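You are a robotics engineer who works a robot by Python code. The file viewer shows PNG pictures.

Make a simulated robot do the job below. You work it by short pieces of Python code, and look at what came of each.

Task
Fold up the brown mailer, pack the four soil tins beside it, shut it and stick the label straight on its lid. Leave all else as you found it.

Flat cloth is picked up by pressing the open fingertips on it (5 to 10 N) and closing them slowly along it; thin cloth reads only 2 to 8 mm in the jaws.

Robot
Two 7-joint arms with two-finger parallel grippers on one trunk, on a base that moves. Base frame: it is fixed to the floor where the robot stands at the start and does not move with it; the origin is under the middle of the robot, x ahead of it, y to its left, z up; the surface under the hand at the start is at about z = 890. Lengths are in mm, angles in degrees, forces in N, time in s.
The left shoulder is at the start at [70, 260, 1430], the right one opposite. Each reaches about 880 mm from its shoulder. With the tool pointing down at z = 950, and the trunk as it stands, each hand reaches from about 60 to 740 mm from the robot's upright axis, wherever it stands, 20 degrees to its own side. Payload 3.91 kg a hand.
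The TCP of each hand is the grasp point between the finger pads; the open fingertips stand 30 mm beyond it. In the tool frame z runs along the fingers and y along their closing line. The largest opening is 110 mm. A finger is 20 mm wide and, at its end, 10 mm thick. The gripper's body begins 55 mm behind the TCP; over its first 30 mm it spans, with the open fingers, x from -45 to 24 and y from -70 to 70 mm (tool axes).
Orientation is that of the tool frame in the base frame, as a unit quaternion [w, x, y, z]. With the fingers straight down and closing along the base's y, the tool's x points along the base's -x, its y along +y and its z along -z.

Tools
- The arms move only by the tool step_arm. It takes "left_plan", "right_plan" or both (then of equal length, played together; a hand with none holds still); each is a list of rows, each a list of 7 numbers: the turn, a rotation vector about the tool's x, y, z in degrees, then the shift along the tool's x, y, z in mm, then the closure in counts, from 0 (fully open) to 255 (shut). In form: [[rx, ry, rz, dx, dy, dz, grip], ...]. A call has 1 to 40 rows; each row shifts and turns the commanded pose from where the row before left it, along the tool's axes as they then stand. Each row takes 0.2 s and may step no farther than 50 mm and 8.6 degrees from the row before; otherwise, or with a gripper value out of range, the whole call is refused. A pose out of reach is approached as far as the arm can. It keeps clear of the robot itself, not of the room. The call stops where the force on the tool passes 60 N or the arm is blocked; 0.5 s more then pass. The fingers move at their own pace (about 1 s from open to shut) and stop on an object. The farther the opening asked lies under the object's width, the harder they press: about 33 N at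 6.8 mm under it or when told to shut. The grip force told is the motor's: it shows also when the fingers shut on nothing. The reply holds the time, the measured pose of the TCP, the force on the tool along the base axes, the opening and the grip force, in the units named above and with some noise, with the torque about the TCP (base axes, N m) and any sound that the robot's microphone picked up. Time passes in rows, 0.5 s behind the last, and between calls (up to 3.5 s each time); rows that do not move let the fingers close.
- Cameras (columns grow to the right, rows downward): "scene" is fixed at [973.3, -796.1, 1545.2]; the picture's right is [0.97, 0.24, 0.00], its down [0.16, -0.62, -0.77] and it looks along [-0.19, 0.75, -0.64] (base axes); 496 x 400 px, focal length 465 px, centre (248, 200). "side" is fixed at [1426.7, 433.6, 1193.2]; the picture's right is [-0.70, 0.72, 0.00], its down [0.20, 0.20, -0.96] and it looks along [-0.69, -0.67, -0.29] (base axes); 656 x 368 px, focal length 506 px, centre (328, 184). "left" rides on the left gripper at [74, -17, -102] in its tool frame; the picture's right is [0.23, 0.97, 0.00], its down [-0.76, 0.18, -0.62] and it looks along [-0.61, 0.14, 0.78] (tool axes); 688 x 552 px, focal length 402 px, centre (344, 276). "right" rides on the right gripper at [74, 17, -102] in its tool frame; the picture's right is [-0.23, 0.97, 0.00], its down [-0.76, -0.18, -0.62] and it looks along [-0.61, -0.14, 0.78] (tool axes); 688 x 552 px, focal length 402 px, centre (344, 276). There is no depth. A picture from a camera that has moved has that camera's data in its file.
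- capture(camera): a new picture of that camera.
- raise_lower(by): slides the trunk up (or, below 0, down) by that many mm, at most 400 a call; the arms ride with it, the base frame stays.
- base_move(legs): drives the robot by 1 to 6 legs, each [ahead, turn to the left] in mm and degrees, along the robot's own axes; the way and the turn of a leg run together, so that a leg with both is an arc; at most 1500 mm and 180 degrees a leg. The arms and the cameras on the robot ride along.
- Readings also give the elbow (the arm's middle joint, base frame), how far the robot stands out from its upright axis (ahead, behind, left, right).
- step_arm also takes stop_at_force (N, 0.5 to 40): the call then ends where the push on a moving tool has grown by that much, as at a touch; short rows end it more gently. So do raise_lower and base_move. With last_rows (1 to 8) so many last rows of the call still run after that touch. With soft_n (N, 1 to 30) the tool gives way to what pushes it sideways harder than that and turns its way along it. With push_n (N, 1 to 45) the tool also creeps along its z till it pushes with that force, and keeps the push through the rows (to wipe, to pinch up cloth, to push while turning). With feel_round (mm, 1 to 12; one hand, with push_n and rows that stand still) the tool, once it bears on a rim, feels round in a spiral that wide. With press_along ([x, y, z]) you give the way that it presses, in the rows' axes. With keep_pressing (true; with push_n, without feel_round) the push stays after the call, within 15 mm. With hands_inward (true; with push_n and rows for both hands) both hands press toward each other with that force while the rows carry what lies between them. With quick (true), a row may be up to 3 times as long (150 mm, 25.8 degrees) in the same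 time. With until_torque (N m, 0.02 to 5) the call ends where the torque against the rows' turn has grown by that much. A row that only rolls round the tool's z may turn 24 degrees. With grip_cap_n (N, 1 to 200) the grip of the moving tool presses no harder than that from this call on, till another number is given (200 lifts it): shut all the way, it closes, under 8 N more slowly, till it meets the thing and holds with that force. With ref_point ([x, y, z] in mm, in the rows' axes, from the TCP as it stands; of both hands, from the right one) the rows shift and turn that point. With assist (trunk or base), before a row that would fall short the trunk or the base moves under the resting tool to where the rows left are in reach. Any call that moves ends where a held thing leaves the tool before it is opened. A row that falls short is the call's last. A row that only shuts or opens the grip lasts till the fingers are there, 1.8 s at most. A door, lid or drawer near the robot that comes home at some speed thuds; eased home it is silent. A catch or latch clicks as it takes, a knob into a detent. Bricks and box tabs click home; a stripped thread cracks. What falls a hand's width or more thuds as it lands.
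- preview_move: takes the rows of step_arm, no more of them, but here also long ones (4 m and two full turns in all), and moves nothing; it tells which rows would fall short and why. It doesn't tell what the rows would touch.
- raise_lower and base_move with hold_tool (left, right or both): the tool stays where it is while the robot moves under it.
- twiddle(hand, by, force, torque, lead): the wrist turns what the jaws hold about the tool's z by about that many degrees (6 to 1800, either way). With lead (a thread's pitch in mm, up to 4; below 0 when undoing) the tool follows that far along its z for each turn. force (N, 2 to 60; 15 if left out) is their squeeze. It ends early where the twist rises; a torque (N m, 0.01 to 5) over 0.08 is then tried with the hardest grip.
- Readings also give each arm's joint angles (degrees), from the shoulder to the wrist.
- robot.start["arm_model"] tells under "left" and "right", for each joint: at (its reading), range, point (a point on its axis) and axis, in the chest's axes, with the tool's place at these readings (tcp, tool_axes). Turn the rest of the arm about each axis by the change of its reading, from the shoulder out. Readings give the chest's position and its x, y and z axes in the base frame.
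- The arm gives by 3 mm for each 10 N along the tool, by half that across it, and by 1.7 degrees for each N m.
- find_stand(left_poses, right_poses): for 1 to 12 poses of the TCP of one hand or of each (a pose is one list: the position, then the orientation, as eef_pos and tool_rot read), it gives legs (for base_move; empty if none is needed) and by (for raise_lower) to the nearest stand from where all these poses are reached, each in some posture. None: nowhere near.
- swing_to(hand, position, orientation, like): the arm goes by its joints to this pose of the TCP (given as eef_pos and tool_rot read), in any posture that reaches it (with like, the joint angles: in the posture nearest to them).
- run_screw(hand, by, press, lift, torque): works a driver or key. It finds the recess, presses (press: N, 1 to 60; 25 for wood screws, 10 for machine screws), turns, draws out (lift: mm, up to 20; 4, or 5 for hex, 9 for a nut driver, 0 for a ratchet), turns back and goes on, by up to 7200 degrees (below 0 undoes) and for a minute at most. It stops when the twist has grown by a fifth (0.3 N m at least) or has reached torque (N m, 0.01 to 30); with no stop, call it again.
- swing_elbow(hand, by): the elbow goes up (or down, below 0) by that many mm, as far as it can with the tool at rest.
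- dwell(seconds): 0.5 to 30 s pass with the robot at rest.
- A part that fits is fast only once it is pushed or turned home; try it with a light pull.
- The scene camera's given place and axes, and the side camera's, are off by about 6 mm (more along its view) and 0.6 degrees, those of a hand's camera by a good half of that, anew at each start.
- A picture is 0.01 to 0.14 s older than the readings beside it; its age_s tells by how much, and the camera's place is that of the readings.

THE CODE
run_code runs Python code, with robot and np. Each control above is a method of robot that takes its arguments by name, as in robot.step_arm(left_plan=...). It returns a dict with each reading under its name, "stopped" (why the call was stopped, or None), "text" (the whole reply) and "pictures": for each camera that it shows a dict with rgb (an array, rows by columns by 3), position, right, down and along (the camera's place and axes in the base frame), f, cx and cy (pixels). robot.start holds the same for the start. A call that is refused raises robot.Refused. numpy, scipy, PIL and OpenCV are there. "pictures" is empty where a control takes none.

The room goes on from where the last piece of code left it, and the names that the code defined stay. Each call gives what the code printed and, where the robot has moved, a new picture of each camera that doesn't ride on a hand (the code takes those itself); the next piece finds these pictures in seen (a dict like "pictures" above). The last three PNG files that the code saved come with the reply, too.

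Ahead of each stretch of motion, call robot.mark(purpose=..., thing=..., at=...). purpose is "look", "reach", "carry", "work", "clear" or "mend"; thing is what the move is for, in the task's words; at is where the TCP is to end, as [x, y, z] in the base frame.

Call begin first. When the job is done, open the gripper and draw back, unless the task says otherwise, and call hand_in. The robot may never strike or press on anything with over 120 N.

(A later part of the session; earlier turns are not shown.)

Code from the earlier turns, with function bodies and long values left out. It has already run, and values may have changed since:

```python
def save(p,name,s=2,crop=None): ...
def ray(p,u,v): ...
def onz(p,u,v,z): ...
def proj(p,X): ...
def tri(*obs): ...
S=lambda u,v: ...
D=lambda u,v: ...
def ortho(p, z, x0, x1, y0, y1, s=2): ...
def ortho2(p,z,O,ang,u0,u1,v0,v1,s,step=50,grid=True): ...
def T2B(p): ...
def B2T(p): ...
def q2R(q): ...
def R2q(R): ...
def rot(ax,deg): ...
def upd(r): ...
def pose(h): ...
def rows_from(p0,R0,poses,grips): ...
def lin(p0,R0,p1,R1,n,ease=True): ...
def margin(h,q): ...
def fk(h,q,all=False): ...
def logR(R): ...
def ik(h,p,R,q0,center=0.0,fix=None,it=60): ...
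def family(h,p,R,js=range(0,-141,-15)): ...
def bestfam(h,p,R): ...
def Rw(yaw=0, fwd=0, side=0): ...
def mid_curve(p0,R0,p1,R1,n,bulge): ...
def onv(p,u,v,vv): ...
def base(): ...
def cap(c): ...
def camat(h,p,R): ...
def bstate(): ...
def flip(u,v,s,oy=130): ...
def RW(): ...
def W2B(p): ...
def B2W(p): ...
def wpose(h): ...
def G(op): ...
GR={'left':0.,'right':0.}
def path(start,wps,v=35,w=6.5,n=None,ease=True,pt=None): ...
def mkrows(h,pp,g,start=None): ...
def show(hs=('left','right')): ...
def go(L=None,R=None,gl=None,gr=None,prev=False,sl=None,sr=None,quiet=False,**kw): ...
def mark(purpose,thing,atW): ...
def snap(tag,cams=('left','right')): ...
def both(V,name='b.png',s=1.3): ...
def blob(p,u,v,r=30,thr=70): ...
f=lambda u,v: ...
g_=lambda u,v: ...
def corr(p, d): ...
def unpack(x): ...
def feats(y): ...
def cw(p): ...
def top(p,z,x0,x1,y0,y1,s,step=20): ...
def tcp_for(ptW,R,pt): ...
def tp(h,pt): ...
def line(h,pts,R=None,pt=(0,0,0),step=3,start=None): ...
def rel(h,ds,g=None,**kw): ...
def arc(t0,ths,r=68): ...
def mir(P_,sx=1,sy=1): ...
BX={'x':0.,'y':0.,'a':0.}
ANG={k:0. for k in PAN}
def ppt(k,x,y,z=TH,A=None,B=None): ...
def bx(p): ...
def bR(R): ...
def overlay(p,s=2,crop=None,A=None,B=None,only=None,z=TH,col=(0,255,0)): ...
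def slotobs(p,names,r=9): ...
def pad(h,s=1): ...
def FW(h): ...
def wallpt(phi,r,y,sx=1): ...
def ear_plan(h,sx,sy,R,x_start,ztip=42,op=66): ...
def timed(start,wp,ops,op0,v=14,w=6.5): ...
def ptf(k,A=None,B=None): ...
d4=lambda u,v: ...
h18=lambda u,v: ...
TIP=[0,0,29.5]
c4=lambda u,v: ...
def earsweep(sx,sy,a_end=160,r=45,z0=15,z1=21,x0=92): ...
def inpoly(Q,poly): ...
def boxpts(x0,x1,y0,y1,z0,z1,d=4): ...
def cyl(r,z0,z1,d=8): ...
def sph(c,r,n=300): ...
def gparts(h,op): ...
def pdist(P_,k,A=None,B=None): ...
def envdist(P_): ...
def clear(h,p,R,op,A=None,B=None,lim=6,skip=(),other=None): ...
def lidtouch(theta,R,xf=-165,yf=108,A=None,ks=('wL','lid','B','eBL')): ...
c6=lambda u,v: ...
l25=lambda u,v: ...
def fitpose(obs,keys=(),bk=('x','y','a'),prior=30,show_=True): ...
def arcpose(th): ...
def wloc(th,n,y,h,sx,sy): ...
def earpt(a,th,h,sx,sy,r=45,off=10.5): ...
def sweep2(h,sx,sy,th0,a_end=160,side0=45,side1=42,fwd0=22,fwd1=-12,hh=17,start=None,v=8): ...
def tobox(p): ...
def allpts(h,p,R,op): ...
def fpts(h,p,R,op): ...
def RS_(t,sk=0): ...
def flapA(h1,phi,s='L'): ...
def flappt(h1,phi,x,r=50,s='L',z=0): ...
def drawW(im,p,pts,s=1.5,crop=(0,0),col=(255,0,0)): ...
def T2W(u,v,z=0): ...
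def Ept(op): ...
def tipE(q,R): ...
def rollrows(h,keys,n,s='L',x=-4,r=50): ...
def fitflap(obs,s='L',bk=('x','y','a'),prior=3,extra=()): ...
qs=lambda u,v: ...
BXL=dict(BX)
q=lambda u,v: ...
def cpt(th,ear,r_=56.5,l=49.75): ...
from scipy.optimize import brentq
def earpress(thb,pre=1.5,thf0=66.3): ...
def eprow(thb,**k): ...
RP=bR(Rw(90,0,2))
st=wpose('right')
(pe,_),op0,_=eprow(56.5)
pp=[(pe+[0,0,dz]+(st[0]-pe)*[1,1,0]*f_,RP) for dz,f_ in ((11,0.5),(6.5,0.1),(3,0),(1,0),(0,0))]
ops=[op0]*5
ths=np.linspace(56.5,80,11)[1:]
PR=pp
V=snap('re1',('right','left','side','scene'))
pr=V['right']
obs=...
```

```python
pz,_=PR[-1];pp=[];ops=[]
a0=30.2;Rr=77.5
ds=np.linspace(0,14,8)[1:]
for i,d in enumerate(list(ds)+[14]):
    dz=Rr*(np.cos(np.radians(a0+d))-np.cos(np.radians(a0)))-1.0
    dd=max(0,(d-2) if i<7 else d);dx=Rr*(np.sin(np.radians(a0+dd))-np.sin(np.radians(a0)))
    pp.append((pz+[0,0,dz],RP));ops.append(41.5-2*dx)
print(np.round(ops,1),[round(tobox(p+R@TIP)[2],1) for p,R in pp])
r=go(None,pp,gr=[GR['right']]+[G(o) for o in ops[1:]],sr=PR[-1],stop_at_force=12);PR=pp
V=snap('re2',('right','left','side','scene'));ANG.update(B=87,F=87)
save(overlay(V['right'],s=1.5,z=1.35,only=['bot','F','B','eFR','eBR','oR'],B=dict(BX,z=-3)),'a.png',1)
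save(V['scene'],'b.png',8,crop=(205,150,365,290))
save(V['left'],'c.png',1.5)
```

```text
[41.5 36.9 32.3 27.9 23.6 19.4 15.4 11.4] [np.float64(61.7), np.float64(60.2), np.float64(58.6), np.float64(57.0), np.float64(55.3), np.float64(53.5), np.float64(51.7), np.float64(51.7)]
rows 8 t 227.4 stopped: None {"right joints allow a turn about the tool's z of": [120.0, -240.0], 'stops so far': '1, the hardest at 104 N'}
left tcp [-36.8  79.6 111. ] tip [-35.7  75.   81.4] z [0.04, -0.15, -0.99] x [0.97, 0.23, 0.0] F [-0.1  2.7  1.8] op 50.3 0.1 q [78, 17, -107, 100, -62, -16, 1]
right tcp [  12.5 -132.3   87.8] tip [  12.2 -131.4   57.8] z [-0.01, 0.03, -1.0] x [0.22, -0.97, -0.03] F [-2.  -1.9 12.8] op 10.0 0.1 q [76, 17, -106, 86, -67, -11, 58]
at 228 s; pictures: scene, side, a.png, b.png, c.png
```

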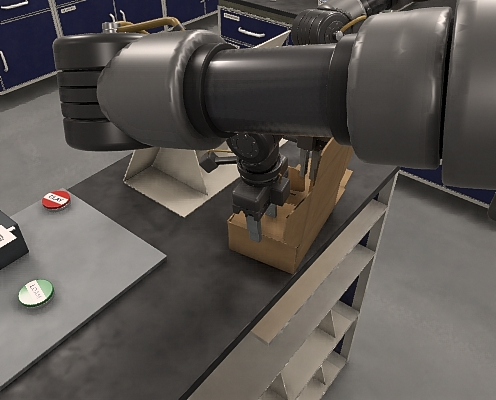

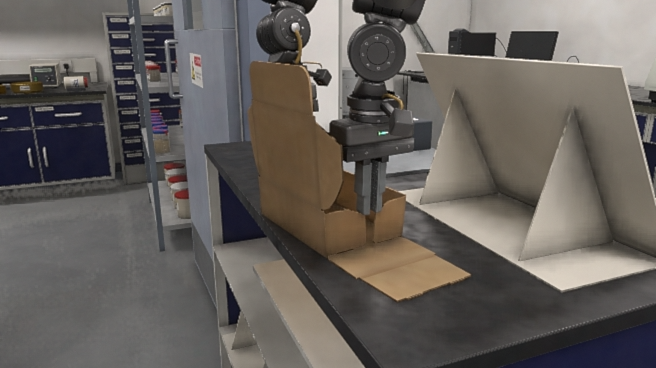

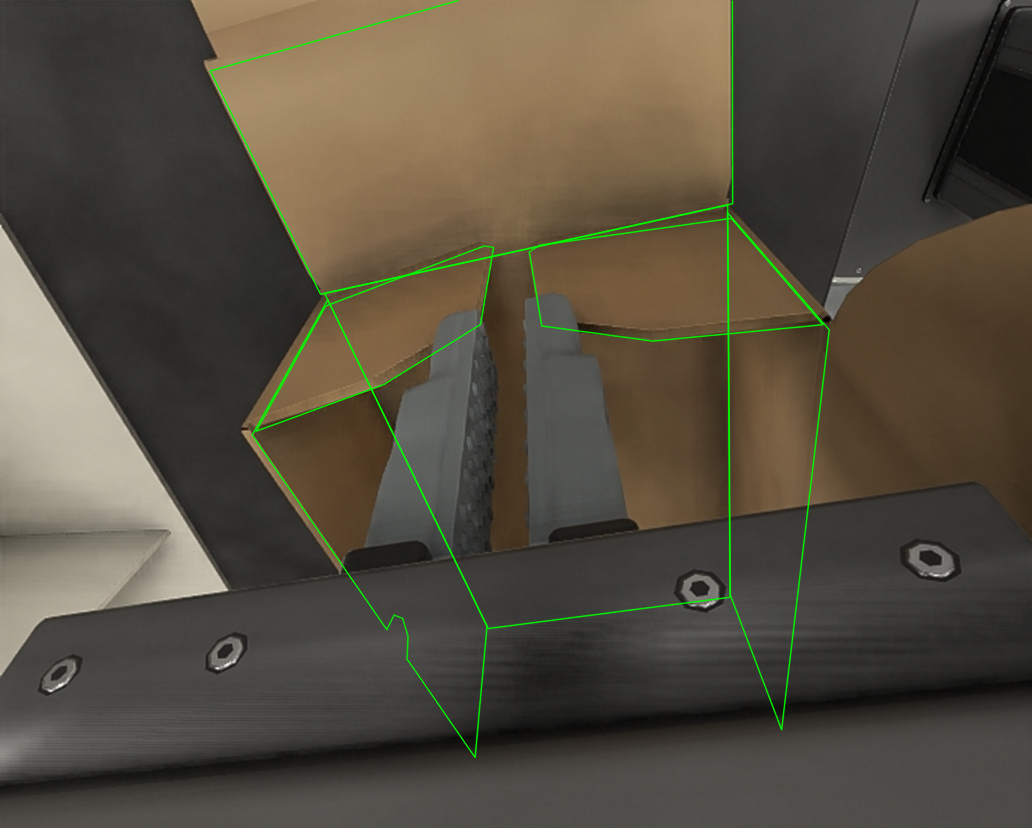

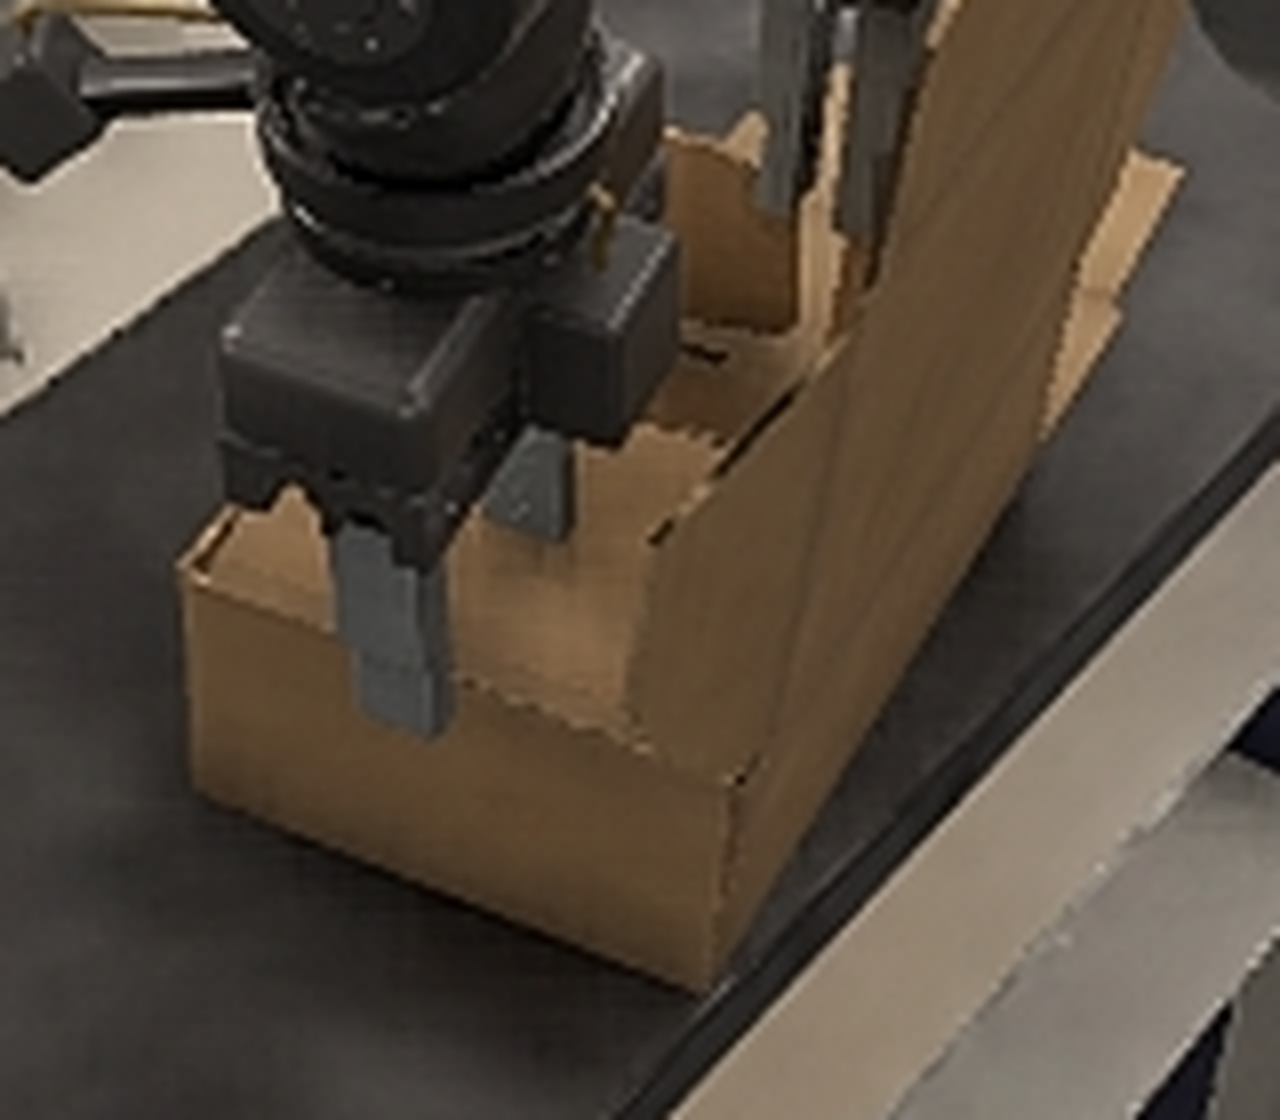

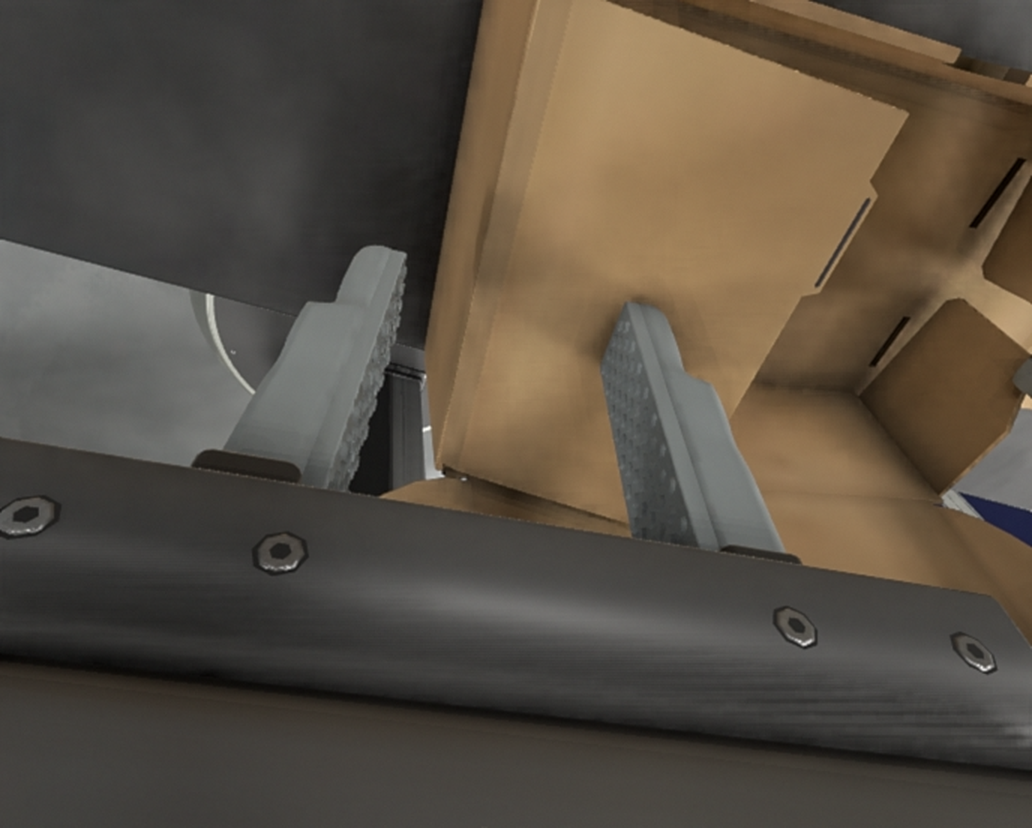

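```python
BXR=dict(BX);BX.update(BXL);BX['z']=0
pl=V['left'];q=lambda u,v:np.array([u,v])/1.5;qs=lambda u,v:np.array([u/8+205,v/8+150])
ps=V['scene']
obs=[(pl,'iL',(60.5,247.5,0),q(909,112)),(pl,'iL',(45.5,250.5,0),q(877,195)),(pl,'iL',(24,250.5,0),q(820,292)),(pl,'iL',(22.5,247.5,0),q(803,297)),(pl,'oL',(-67.5,175.5,0),q(437,472)),
(ps,'oL',(67.5,175.5,0),qs(187,585)),(ps,'oL',(-67.5,175.5,0),qs(733,787)),(ps,'oL',(67.5,107.5,0),qs(195,792)),(ps,'oL',(-67.5,107.5,0),qs(710,992))]
fitflap(obs,prior=2)
Rk,t=ptf('iL');print('finger edge in inner wall coords',Rk.T@(tp('left',Ept(50.3))-t))
save(overlay(pl,s=2.5,crop=(200,0,688,400),z=0,only=['oL','sL','iL','bot','slotFR','slotBR']),'a.png',1)
print('Q',tobox(tp('left',[0,-25.1,29.5])),'P',tobox(tp('left',[0,25.1,29.5])))
```

```text
{'x': -13.7, 'y': -22.9, 'a': 13.1, 'h1': 91.6, 'phi': 67.8} [0.3 0.4 0.4 0.4 0.5 0.9 0.9 0.3 0.3]
finger edge in inner wall coords [  0.6 218.9   1. ]
Q [  0.7 125.2  77.9] P [ 0.7 75.6 85.8]
at 228 s; pictures: a.png
```

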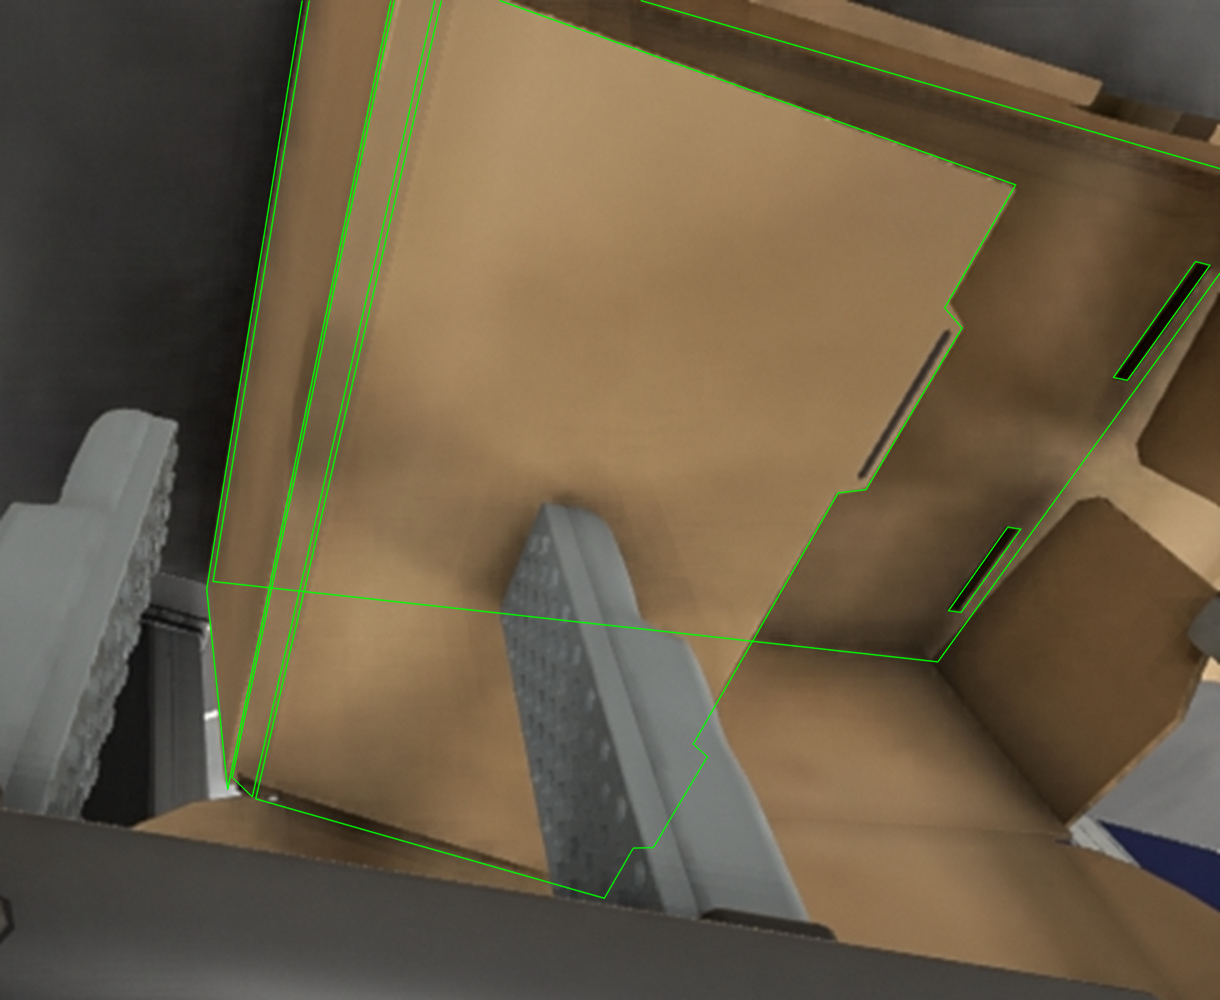

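```python
def rollover(h,s,keys,n,op_now,x=0.7,h1=90.5):
    """keys: (phi, r of the inner pad edge, tilt, |Y| of the outer pad edge)"""
    keys=np.array(keys,float);sy=1 if s=='L' else -1;out=[];ops=[];opc=op_now
    for ph in np.linspace(keys[0,0],keys[-1,0],n+1)[1:]:
        r_,t,yq=[np.interp(ph,keys[:,0],keys[:,j]) for j in (1,2,3)]
        P_=flappt(h1,ph,x,r_,s);op=(yq-sy*tobox(P_)[1])/np.cos(np.radians(t))
        if opc-op>=3.1: opc=op
        R=RS_(t) if s=='L' else RSR(t);pt=np.array([0,opc/2*(1 if s=='L' else PS),29.3])
        out.append((P_-R@pt,R));ops.append(opc);print(round(ph),'P',tobox(P_).round(1),'op',round(opc,1),'Q',tobox(out[-1][0]+R@(pt*[1,-1,1])).round(1),clear(h,*out[-1],opc,flapA(h1,ph,s),skip=('i'+s,'o'+s,'s'+s,'eF'+s,'eB'+s)))
    return out,ops
ANG.update(B=86,F=86,eFL=92,eBL=92)
pp,ops=rollover('left','L',[(68,29.5,9,126),(80,32,8,120),(95,37,7,114),(110,41,6,111.5),(130,45,4,110.5),(150,47,2,110.3),(165,48,0,110.3)],15,50.6)
r=robot.preview_move(left_plan=mkrows('left',pp,255));print(r['text'])
if 'every row' in r['text']:
    mark('work','left inner wall of the mailer',pp[-1][0])
    r=go(pp,None,gl=[GR['left'] if o>50 else G(o) for o in ops],stop_at_force=12);PP=pp
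    V=snap('lf5',('left','side','scene'));ANG.update(flapA(90.5,165))
    save(overlay(V['left'],s=1.5,z=0,only=['oL','sL','iL','bot','slotFL','slotBL']),'a.png',1)
    save(V['scene'],'b.png',8,crop=(205,150,365,290))
```

```text
74 P [ 0.7 73.8 83.4] op 50.6 Q [  0.7 123.8  76. ] []
81 P [ 0.7 71.2 80. ] op 50.6 Q [  0.7 121.3  73. ] []
87 P [ 0.7 68.3 76.3] op 50.6 Q [  0.7 118.5  69.7] []
94 P [ 0.7 65.9 72. ] op 50.6 Q [  0.7 116.1  65.7] []
100 P [ 0.7 64.3 67.3] op 50.6 Q [  0.7 114.5  61.4] []
107 P [ 0.7 63.3 62.2] op 50.6 Q [  0.7 113.6  56.8] []
113 P [ 0.7 63.2 57.1] op 50.6 Q [  0.7 113.6  52.1] []
120 P [ 0.7 63.9 51.9] op 47.3 Q [  0.7 111.   47.7] []
126 P [ 0.7 65.3 46.7] op 47.3 Q [  0.7 112.4  43. ] []
133 P [ 0.7 67.5 41.7] op 43.1 Q [  0.7 110.5  38.9] []
139 P [ 0.7 70.5 37.3] op 40.0 Q [  0.7 110.4  35.1] []
146 P [ 0.7 74.1 33.2] op 36.3 Q [  0.7 110.3  31.6] []
152 P [ 0.7 78.2 29.5] op 32.2 Q [  0.7 110.3  28.6] []
159 P [ 0.7 82.7 26.5] op 27.6 Q [  0.7 110.3  26.1] []
165 P [ 0.7 87.6 23.9] op 22.7 Q [  0.7 110.3  23.9] []
every row is in reach
rows 15 t 231.1 stopped: None {"left joints allow a turn about the tool's z of": [190.0, -180.0], 'stops so far': '1, the hardest at 104 N'}
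left tcp [-33.8  69.8  59.5] tip [-34.   69.9  29.5] z [-0.0, 0.0, -1.0] x [0.97, 0.22, -0.0] F [2.2 1.2 8.9] op 23.2 6.4 q [74, 8, -112, 86, -65, -14, 0]
right tcp [  13.  -132.9   86.1] tip [  12.9 -132.    56.1] z [-0.01, 0.03, -1.0] x [0.22, -0.97, -0.03] F [-2.9 -0.5 13.2] op 9.6 0.1 q [76, 17, -106, 86, -67, -11, 57]
at 231 s; pictures: scene, side, a.png, b.png
```

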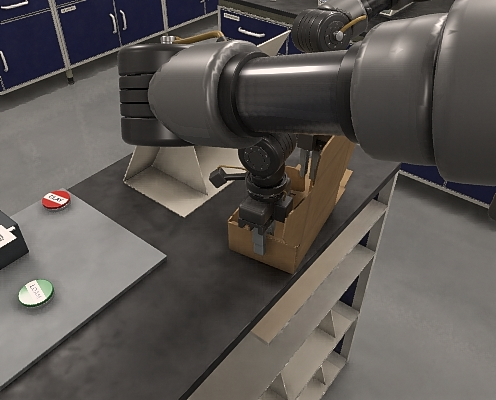

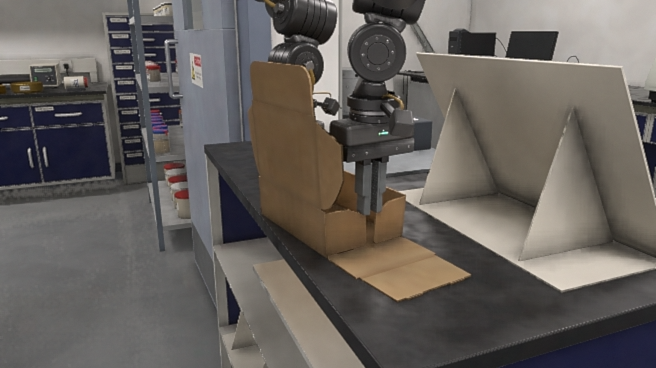

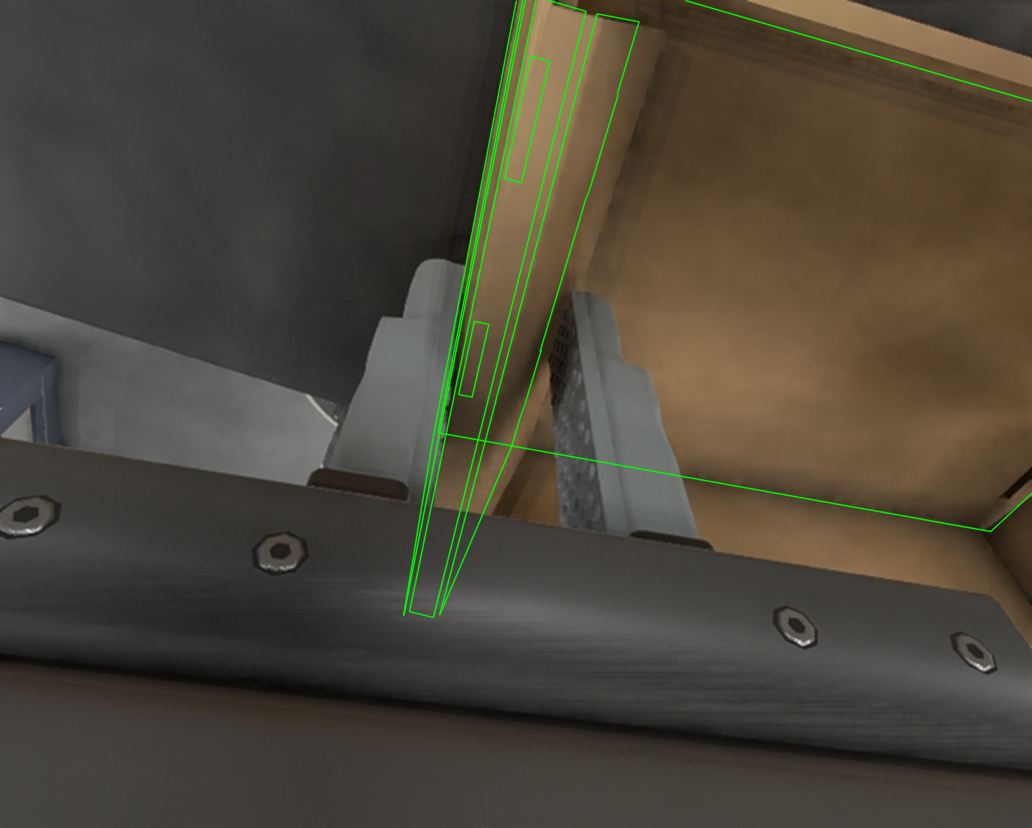

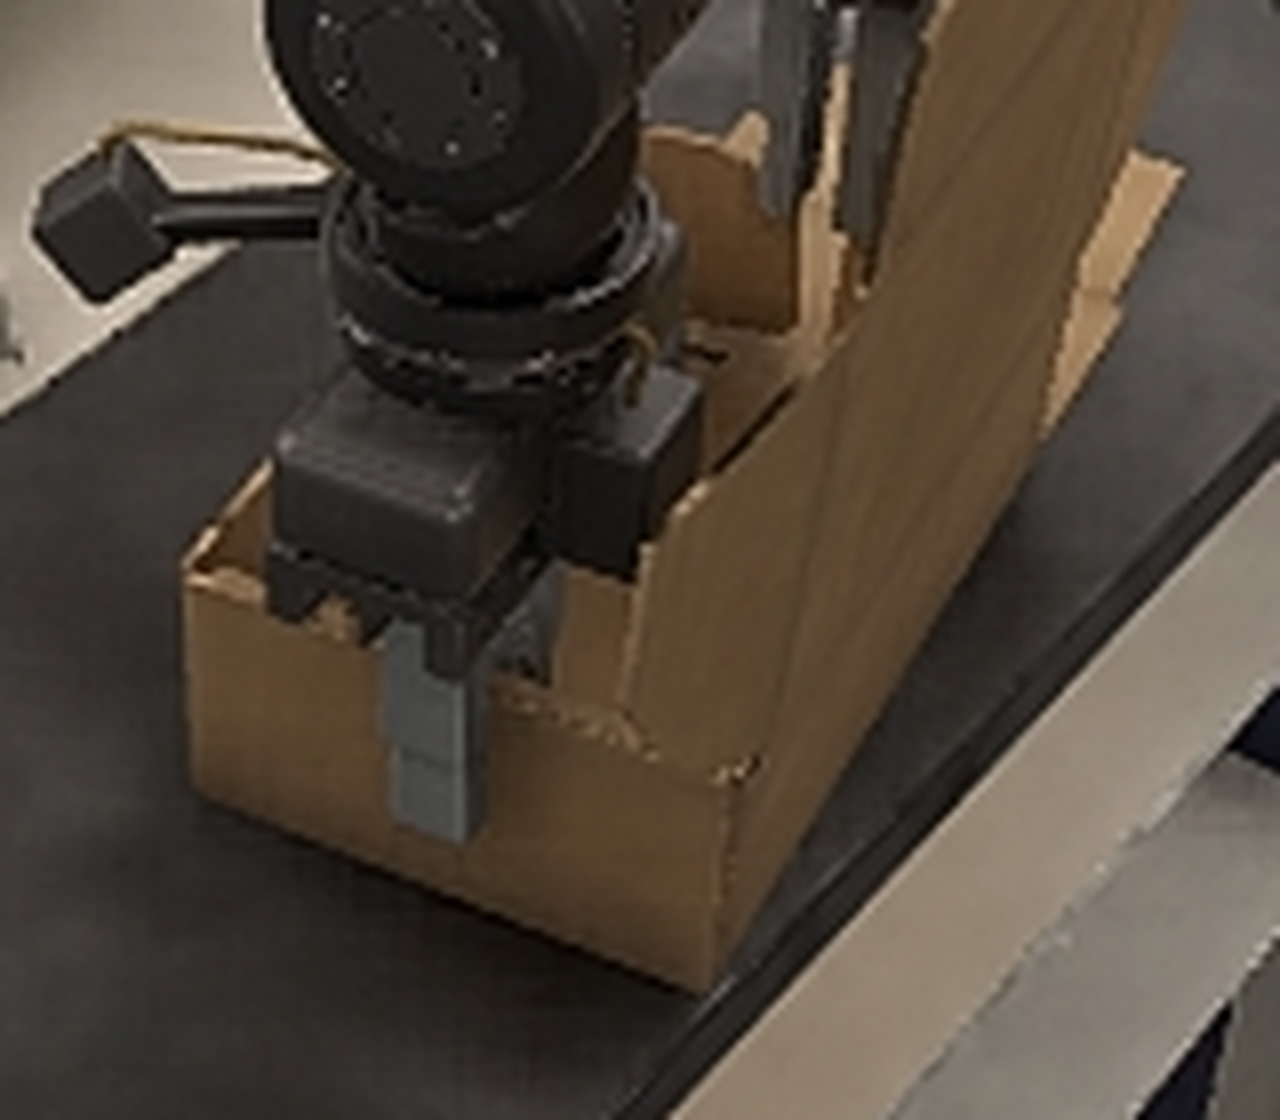

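```python
pz,Rz_=PP[-1];ey=bR(np.eye(3))[:,1];pp=[];gs=[]
for opc,cmd in ((19,18.5),(15,14),(11.5,9.5),(9,5),(8.7,0),(8.7,0),(8.7,0)):
    pp.append((pz+ey*((22.7-opc)/2-0.6*min(1,(22.7-opc)/8)),Rz_));gs.append(G(cmd))
r=go(pp,None,gl=gs,sl=PP[-1],stop_at_force=15);PP=pp
print(r['text'])
V=snap('lf6',('left','right','side','scene'));ANG.update(flapA(90,180))
save(overlay(V['left'],s=1.5,z=0,only=['oL','sL','iL','bot','slotFL','slotBL']),'a.png',1)
save(V['left'],'b.png',3,crop=(250,0,550,360))
```

```text
rows 7 t 232.6 stopped: None {'left_mean force': [0.52, 4.39, 7.89], 'right_mean force': [1.71, 0.22, 12.34], "left joints allow a turn about the tool's z of": [190.0, -180.0], 'stops so far': '1, the hardest at 104 N'}
left tcp [-36.5  74.2  59. ] tip [-36.4  73.5  29. ] z [0.0, -0.02, -1.0] x [0.97, 0.22, -0.0] F [ 1.3 -3.1  8.3] op 17.3 30.1 q [74, 9, -111, 88, -64, -15, -1]
right tcp [  13.  -133.3   86.1] tip [  12.9 -132.4   56.1] z [-0.01, 0.03, -1.0] x [0.22, -0.97, -0.03] F [-0.8 -1.8 11.9] op 9.6 0.0 q [76, 17, -106, 86, -67, -11, 57]
t: 232.6
left_eef_pos: [853.5, -200.2, 950.3]
left_tool_rot: [0.002, 0.12, 0.993, 0.012]
left_ft_force: [0.2, 3.4, 8.3]
left_mean force: [0.52, 4.39, 7.89]
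left_wrist_torque: [0.76, -0.16, 0.0]
left_gripper_width: 17.3
left_gripper_force: 30.1
left_joint angles: [73.7, 9.4, -111.3, 87.9, -64.1, -15.0, -0.8]
left_elbow: [787.1, -406.3, 1315.9]
right_eef_pos: [902.4, 7.5, 977.4]
right_tool_rot: [0.009, 0.787, 0.617, -0.013]
right_ft_force: [1.5, 1.3, 11.9]
right_mean force: [1.71, 0.22, 12.34]
right_wrist_torque: [0.06, -0.06, 0.02]
right_gripper_width: 9.6
right_gripper_force: 0.0
right_joint angles: [75.6, 17.0, -106.3, 86.2, -66.9, -11.4, 57.4]
right_elbow: [1054.1, 168.6, 1331.6]
left joints allow a turn about the tool's z of: [190.0, -180.0]
trunk travel left (down, up): [-941.0, -1.0]
robot x, y, heading: [1302.7, -322.0, 155.1]
stands out: [573.0, 284.0, 365.0, 418.0]
chest position: [1302.6, -323.5, 1432.7]
chest axes: [[-0.9066, 0.4219, 0.0015], [-0.4219, -0.9066, 0.0005], [0.0016, -0.0002, 1.0]]
stops so far: 1, the hardest at 104 N
at 233 s; pictures: scene, side, a.png, b.png
```

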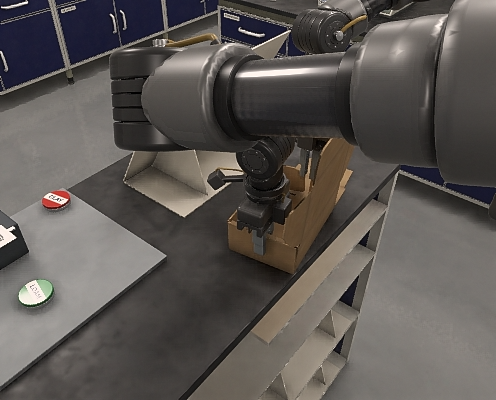

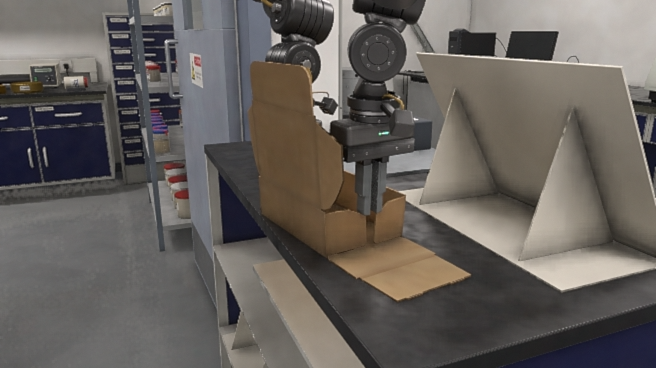

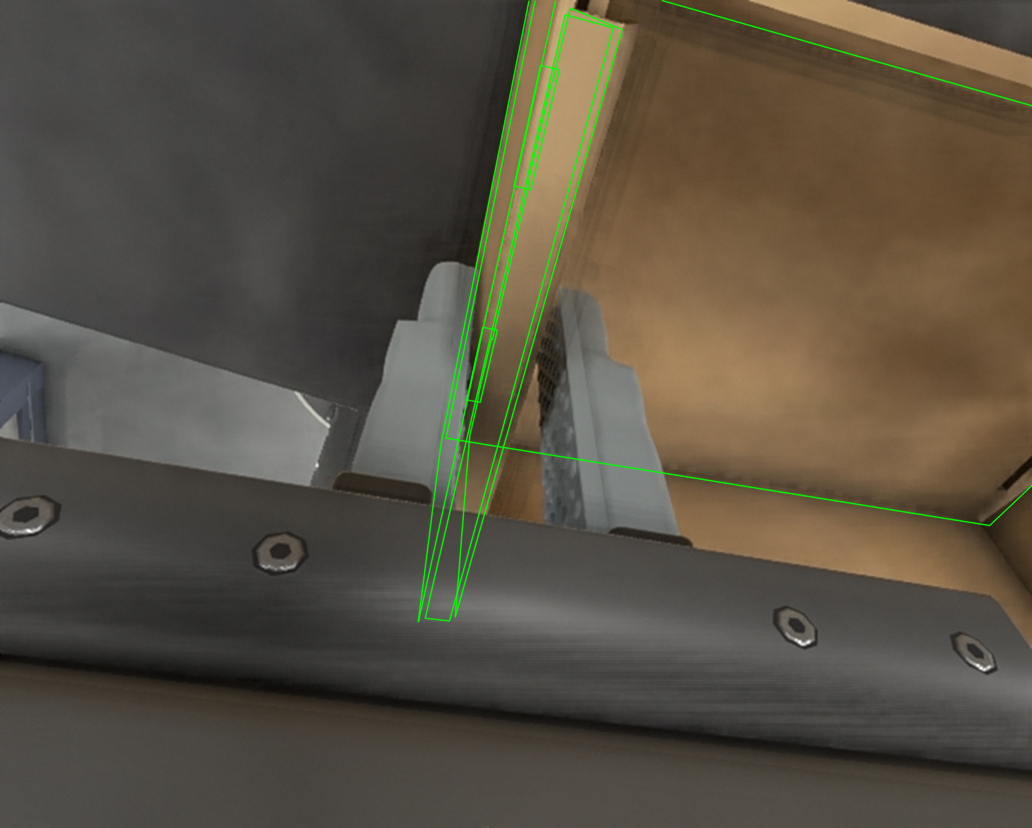

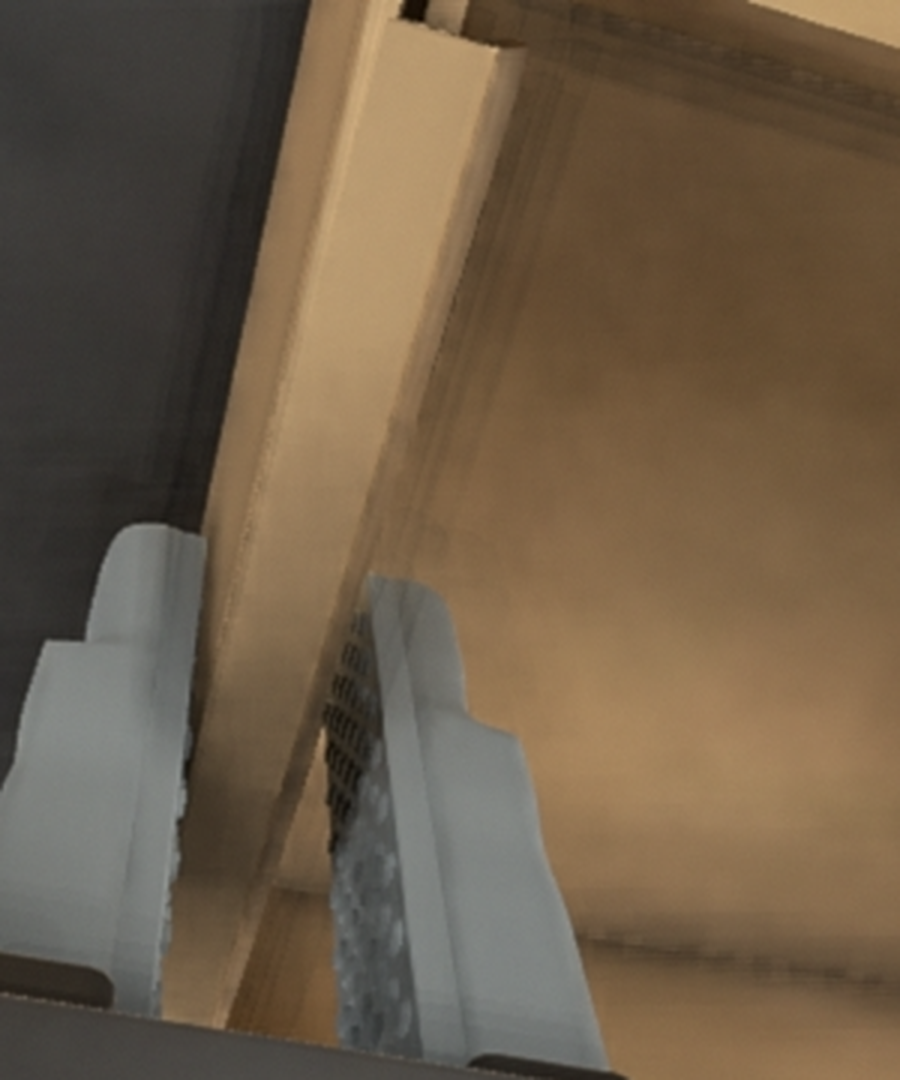

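```python
def pinchpose(tau,d,op,s='L',x=0.7,y0=109.2,dz=0):
    """outer pad plane through the outer wall's top edge; tips d beyond that edge; tau>0: fingers point outward"""
    sy=1 if s=='L' else -1;a=np.radians(tau);z=np.array([0,sy*np.sin(a),-np.cos(a)]);e=np.array([0,sy*np.cos(a),np.sin(a)])
    tip=np.array([x,sy*y0,69.35+dz])+d*z-e*op/2;R=RS_(-tau) if s=='L' else RSR(-tau)
    return bx(tip)-R@TIP,R
print('now: outer pad',tobox(tp('left',[0,-17.3/2,29.5])),tobox(tp('left',[0,-17.3/2,-11])))
seq=[(1,42,22,22,0),(4,46,26,26,0),(7,50,30,30,0),(8,52,31,30,-1),(8,52,27.5,26.5,-1.5),(8,52,24,22.5,-1.5),(8,52,20.5,18.5,-1.5),(8,52,17.5,15,-1.5),(8,52,16,11.5,-1.5),(8,52,16,11.5,-1.5),(8,52,16,11.5,-1.5)]
pp=[pinchpose(a,d,op,dz=dz) for a,d,op,c,dz in seq]
for (p,R),s_ in zip(pp,seq): print(tobox(p+R@[0,s_[2]/2,29.5]).round(1),clear('left',p,R,s_[2],skip=('iL','oL','sL','eFL','eBL'),other=('right',*wpose('right'),10)))
mark('work','left inner wall of the mailer',pp[-1][0])
r=go(pp,None,gl=[G(s_[3]) for s_ in seq],sl=PP[-1],stop_at_force=15);PP=pp
print([l for l in r['text'].split('\n') if 'sound' in l or 'click' in l or 'torque' in l])
V=snap('lf7',('left',))
save(V['left'],'b.png',3,crop=(250,0,550,360))
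```

```text
now: outer pad [ -0.3 107.7  29.3] [ -0.3 108.7  69.8]
[ 0.7 87.9 27. ] []
[ 0.7 86.5 21.6] []
[ 0.7 85.5 16.1] []
[ 0.7 85.7 12.5] []
[ 0.7 89.2 12.5] []
[ 0.7 92.7 13. ] []
[ 0.7 96.1 13.5] []
[ 0.7 99.1 13.9] []
[  0.7 100.6  14.1] []
[  0.7 100.6  14.1] []
[  0.7 100.6  14.1] []
rows 11 t 235.2 stopped: None {'left_mean force': [1.09, -0.13, 6.89], 'right_mean force': [-0.03, 0.39, 10.48], "left joints allow a turn about the tool's z of": [190.0, -170.0], 'stops so far': '1, the hardest at 104 N'}
left tcp [-36.6  75.8  48.9] tip [-37.6  79.4  19.1] z [-0.03, 0.12, -0.99] x [0.97, 0.23, -0.0] F [ 0.  -0.8  7. ] op 13.8 13.3 q [73, 3, -114, 80, -70, -12, 1]
right tcp [  13.3 -132.4   85.6] tip [  13.2 -131.4   55.6] z [-0.0, 0.03, -1.0] x [0.22, -0.97, -0.03] F [-0.3  0.4 11.8] op 10.9 0.1 q [76, 17, -106, 86, -67, -11, 57]
['left_wrist_torque: [0.55, -0.17, 0.01]', 'right_wrist_torque: [0.03, -0.04, 0.0]']
at 235 s; pictures: scene, side, b.png
```

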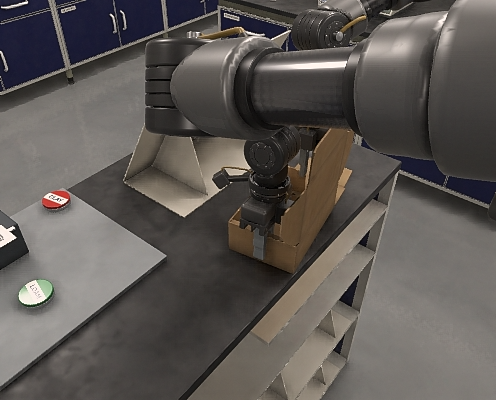

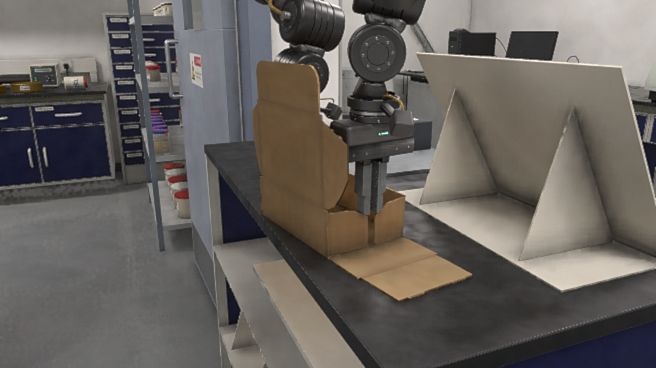

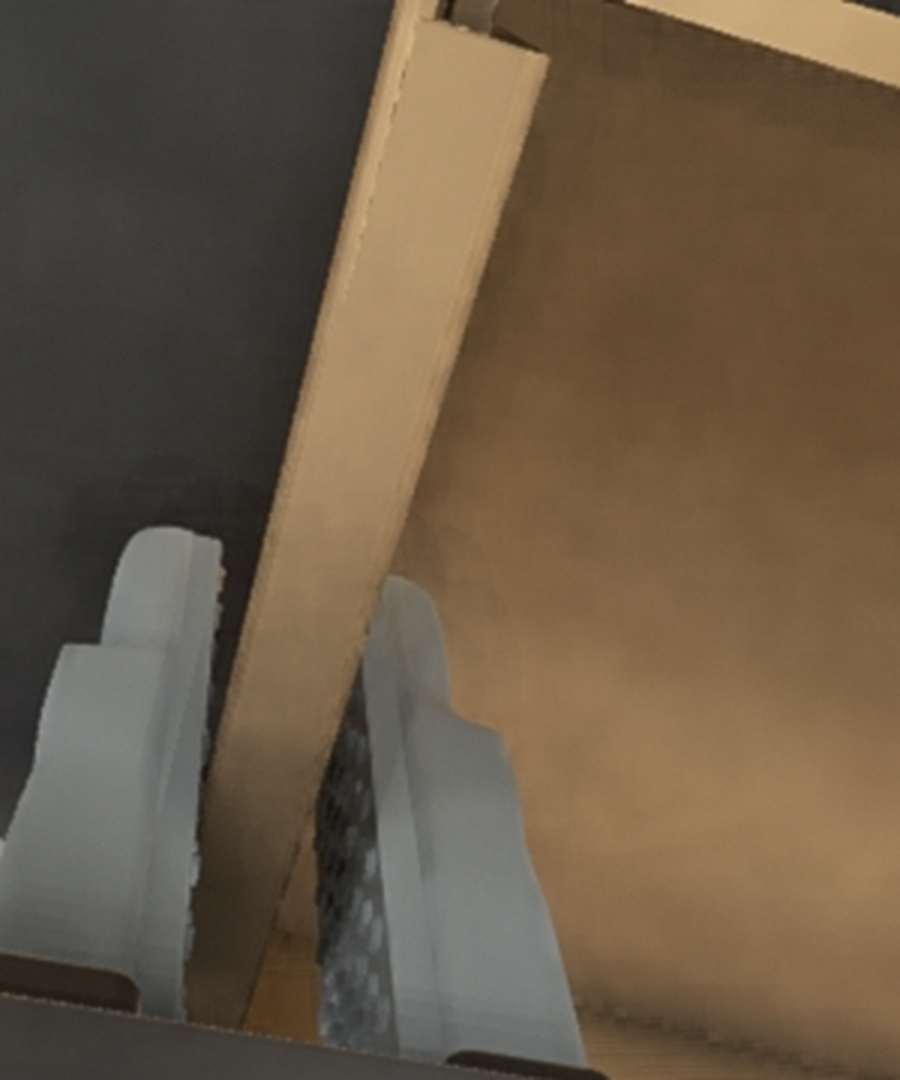

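```python
def snd(r): print([l for l in r['text'].split('\n') if any(w in l for w in ('sound','click','heard','thud'))])
seq=[(6,52,13.5,8,-1.5),(4,52,12,5,-2),(2,52,10.3,2,-2.5),(0,52,8.7,0,-3),(0,52,8.7,0,-4),(0,52,8.7,0,-4),(0,52,8.7,0,-4)]
pp=[pinchpose(a,d,op,dz=dz,y0=108.7) for a,d,op,c,dz in seq]
r=go(pp,None,gl=[G(s_[3]) for s_ in seq],sl=PP[-1],stop_at_force=15);PP=pp;snd(r)
V=snap('lf8',('left',))
save(V['left'],'b.png',3,crop=(250,0,550,360))
```

```text
rows 7 t 236.8 stopped: None {'left_mean force': [3.44, -1.64, 10.14], 'right_mean force': [-0.9, 1.04, 9.41], "left joints allow a turn about the tool's z of": [180.0, -180.0], 'stops so far': '1, the hardest at 104 N'}
left tcp [-36.6  76.9  49.5] tip [-36.7  77.   19.5] z [-0.0, 0.0, -1.0] x [0.97, 0.23, -0.0] F [-4.  -0.2 10.5] op 8.7 33.2 q [73, 8, -112, 85, -65, -15, -2]
right tcp [  13.4 -132.5   86.3] tip [  13.3 -131.5   56.3] z [-0.0, 0.03, -1.0] x [0.22, -0.97, -0.03] F [ 0.7 -1.   9.3] op 10.3 0.0 q [76, 17, -106, 86, -67, -12, 57]
[]
at 237 s; pictures: scene, side, b.png
```

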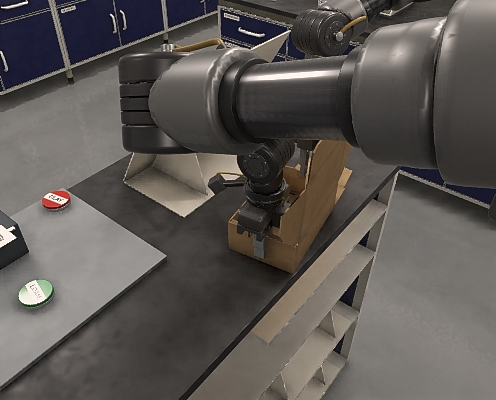

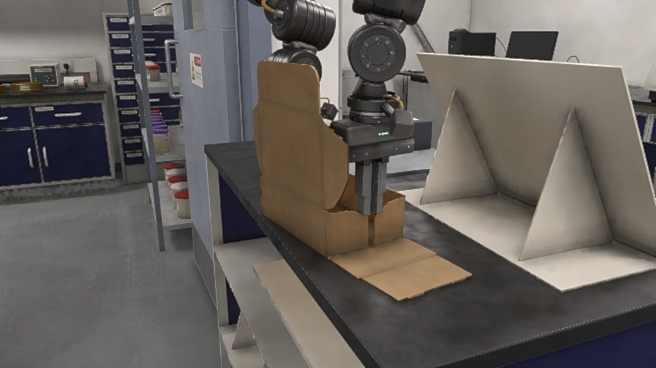

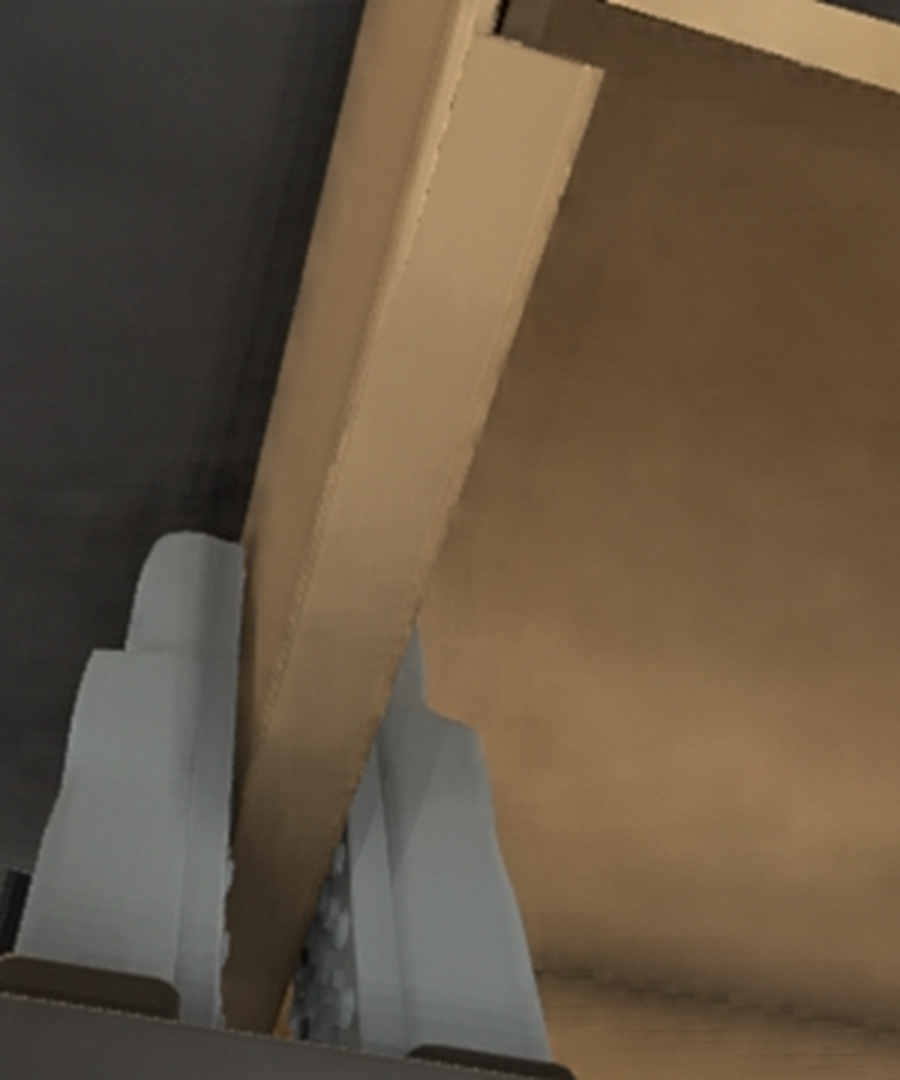

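```python
pz,Rz_=PP[-1];pz=pz+bR(np.eye(3))@[1.0,0,0]
pp=[(pz+[0,0,-d],Rz_) for d in (0,0,2,4,6,8,10,12,12,12)]
r=go(pp,None,gl=G(6.4),sl=PP[-1],stop_at_force=25);PP=pp;snd(r)
V=snap('lf9',('left',))
save(V['left'],'b.png',3,crop=(250,0,550,360))
```

```text
rows 10 t 239.6 stopped: stopped in row 8 (left hand): the force on the tool changed by as much as was asked; the commanded pose now lies on the row's line, as far along as the tool got {"left joints allow a turn about the tool's z of": [180.0, -180.0], 'heard': 'click, click', 'stops so far': '1, the hardest at 104 N', 'stopped in row 8 (left hand)': "the force on the tool changed by as much as was asked; the commanded pose now lies on the row's line, as far along as the tool got"}
left tcp [-33.9  77.8  48. ] tip [-34.   77.9  18. ] z [-0.0, 0.0, -1.0] x [0.98, 0.22, -0.0] F [-0.3  0.4  0.4] op 9.3 11.8 q [73, 8, -112, 85, -65, -15, -2]
right tcp [  14.1 -132.6   86.6] tip [  13.8 -131.6   56.6] z [-0.01, 0.03, -1.0] x [0.22, -0.97, -0.03] F [1.3 0.1 1.2] op 11.1 0.2 q [76, 17, -106, 86, -67, -11, 58]
['heard: click, click']
at 240 s; pictures: scene, side, b.png
```

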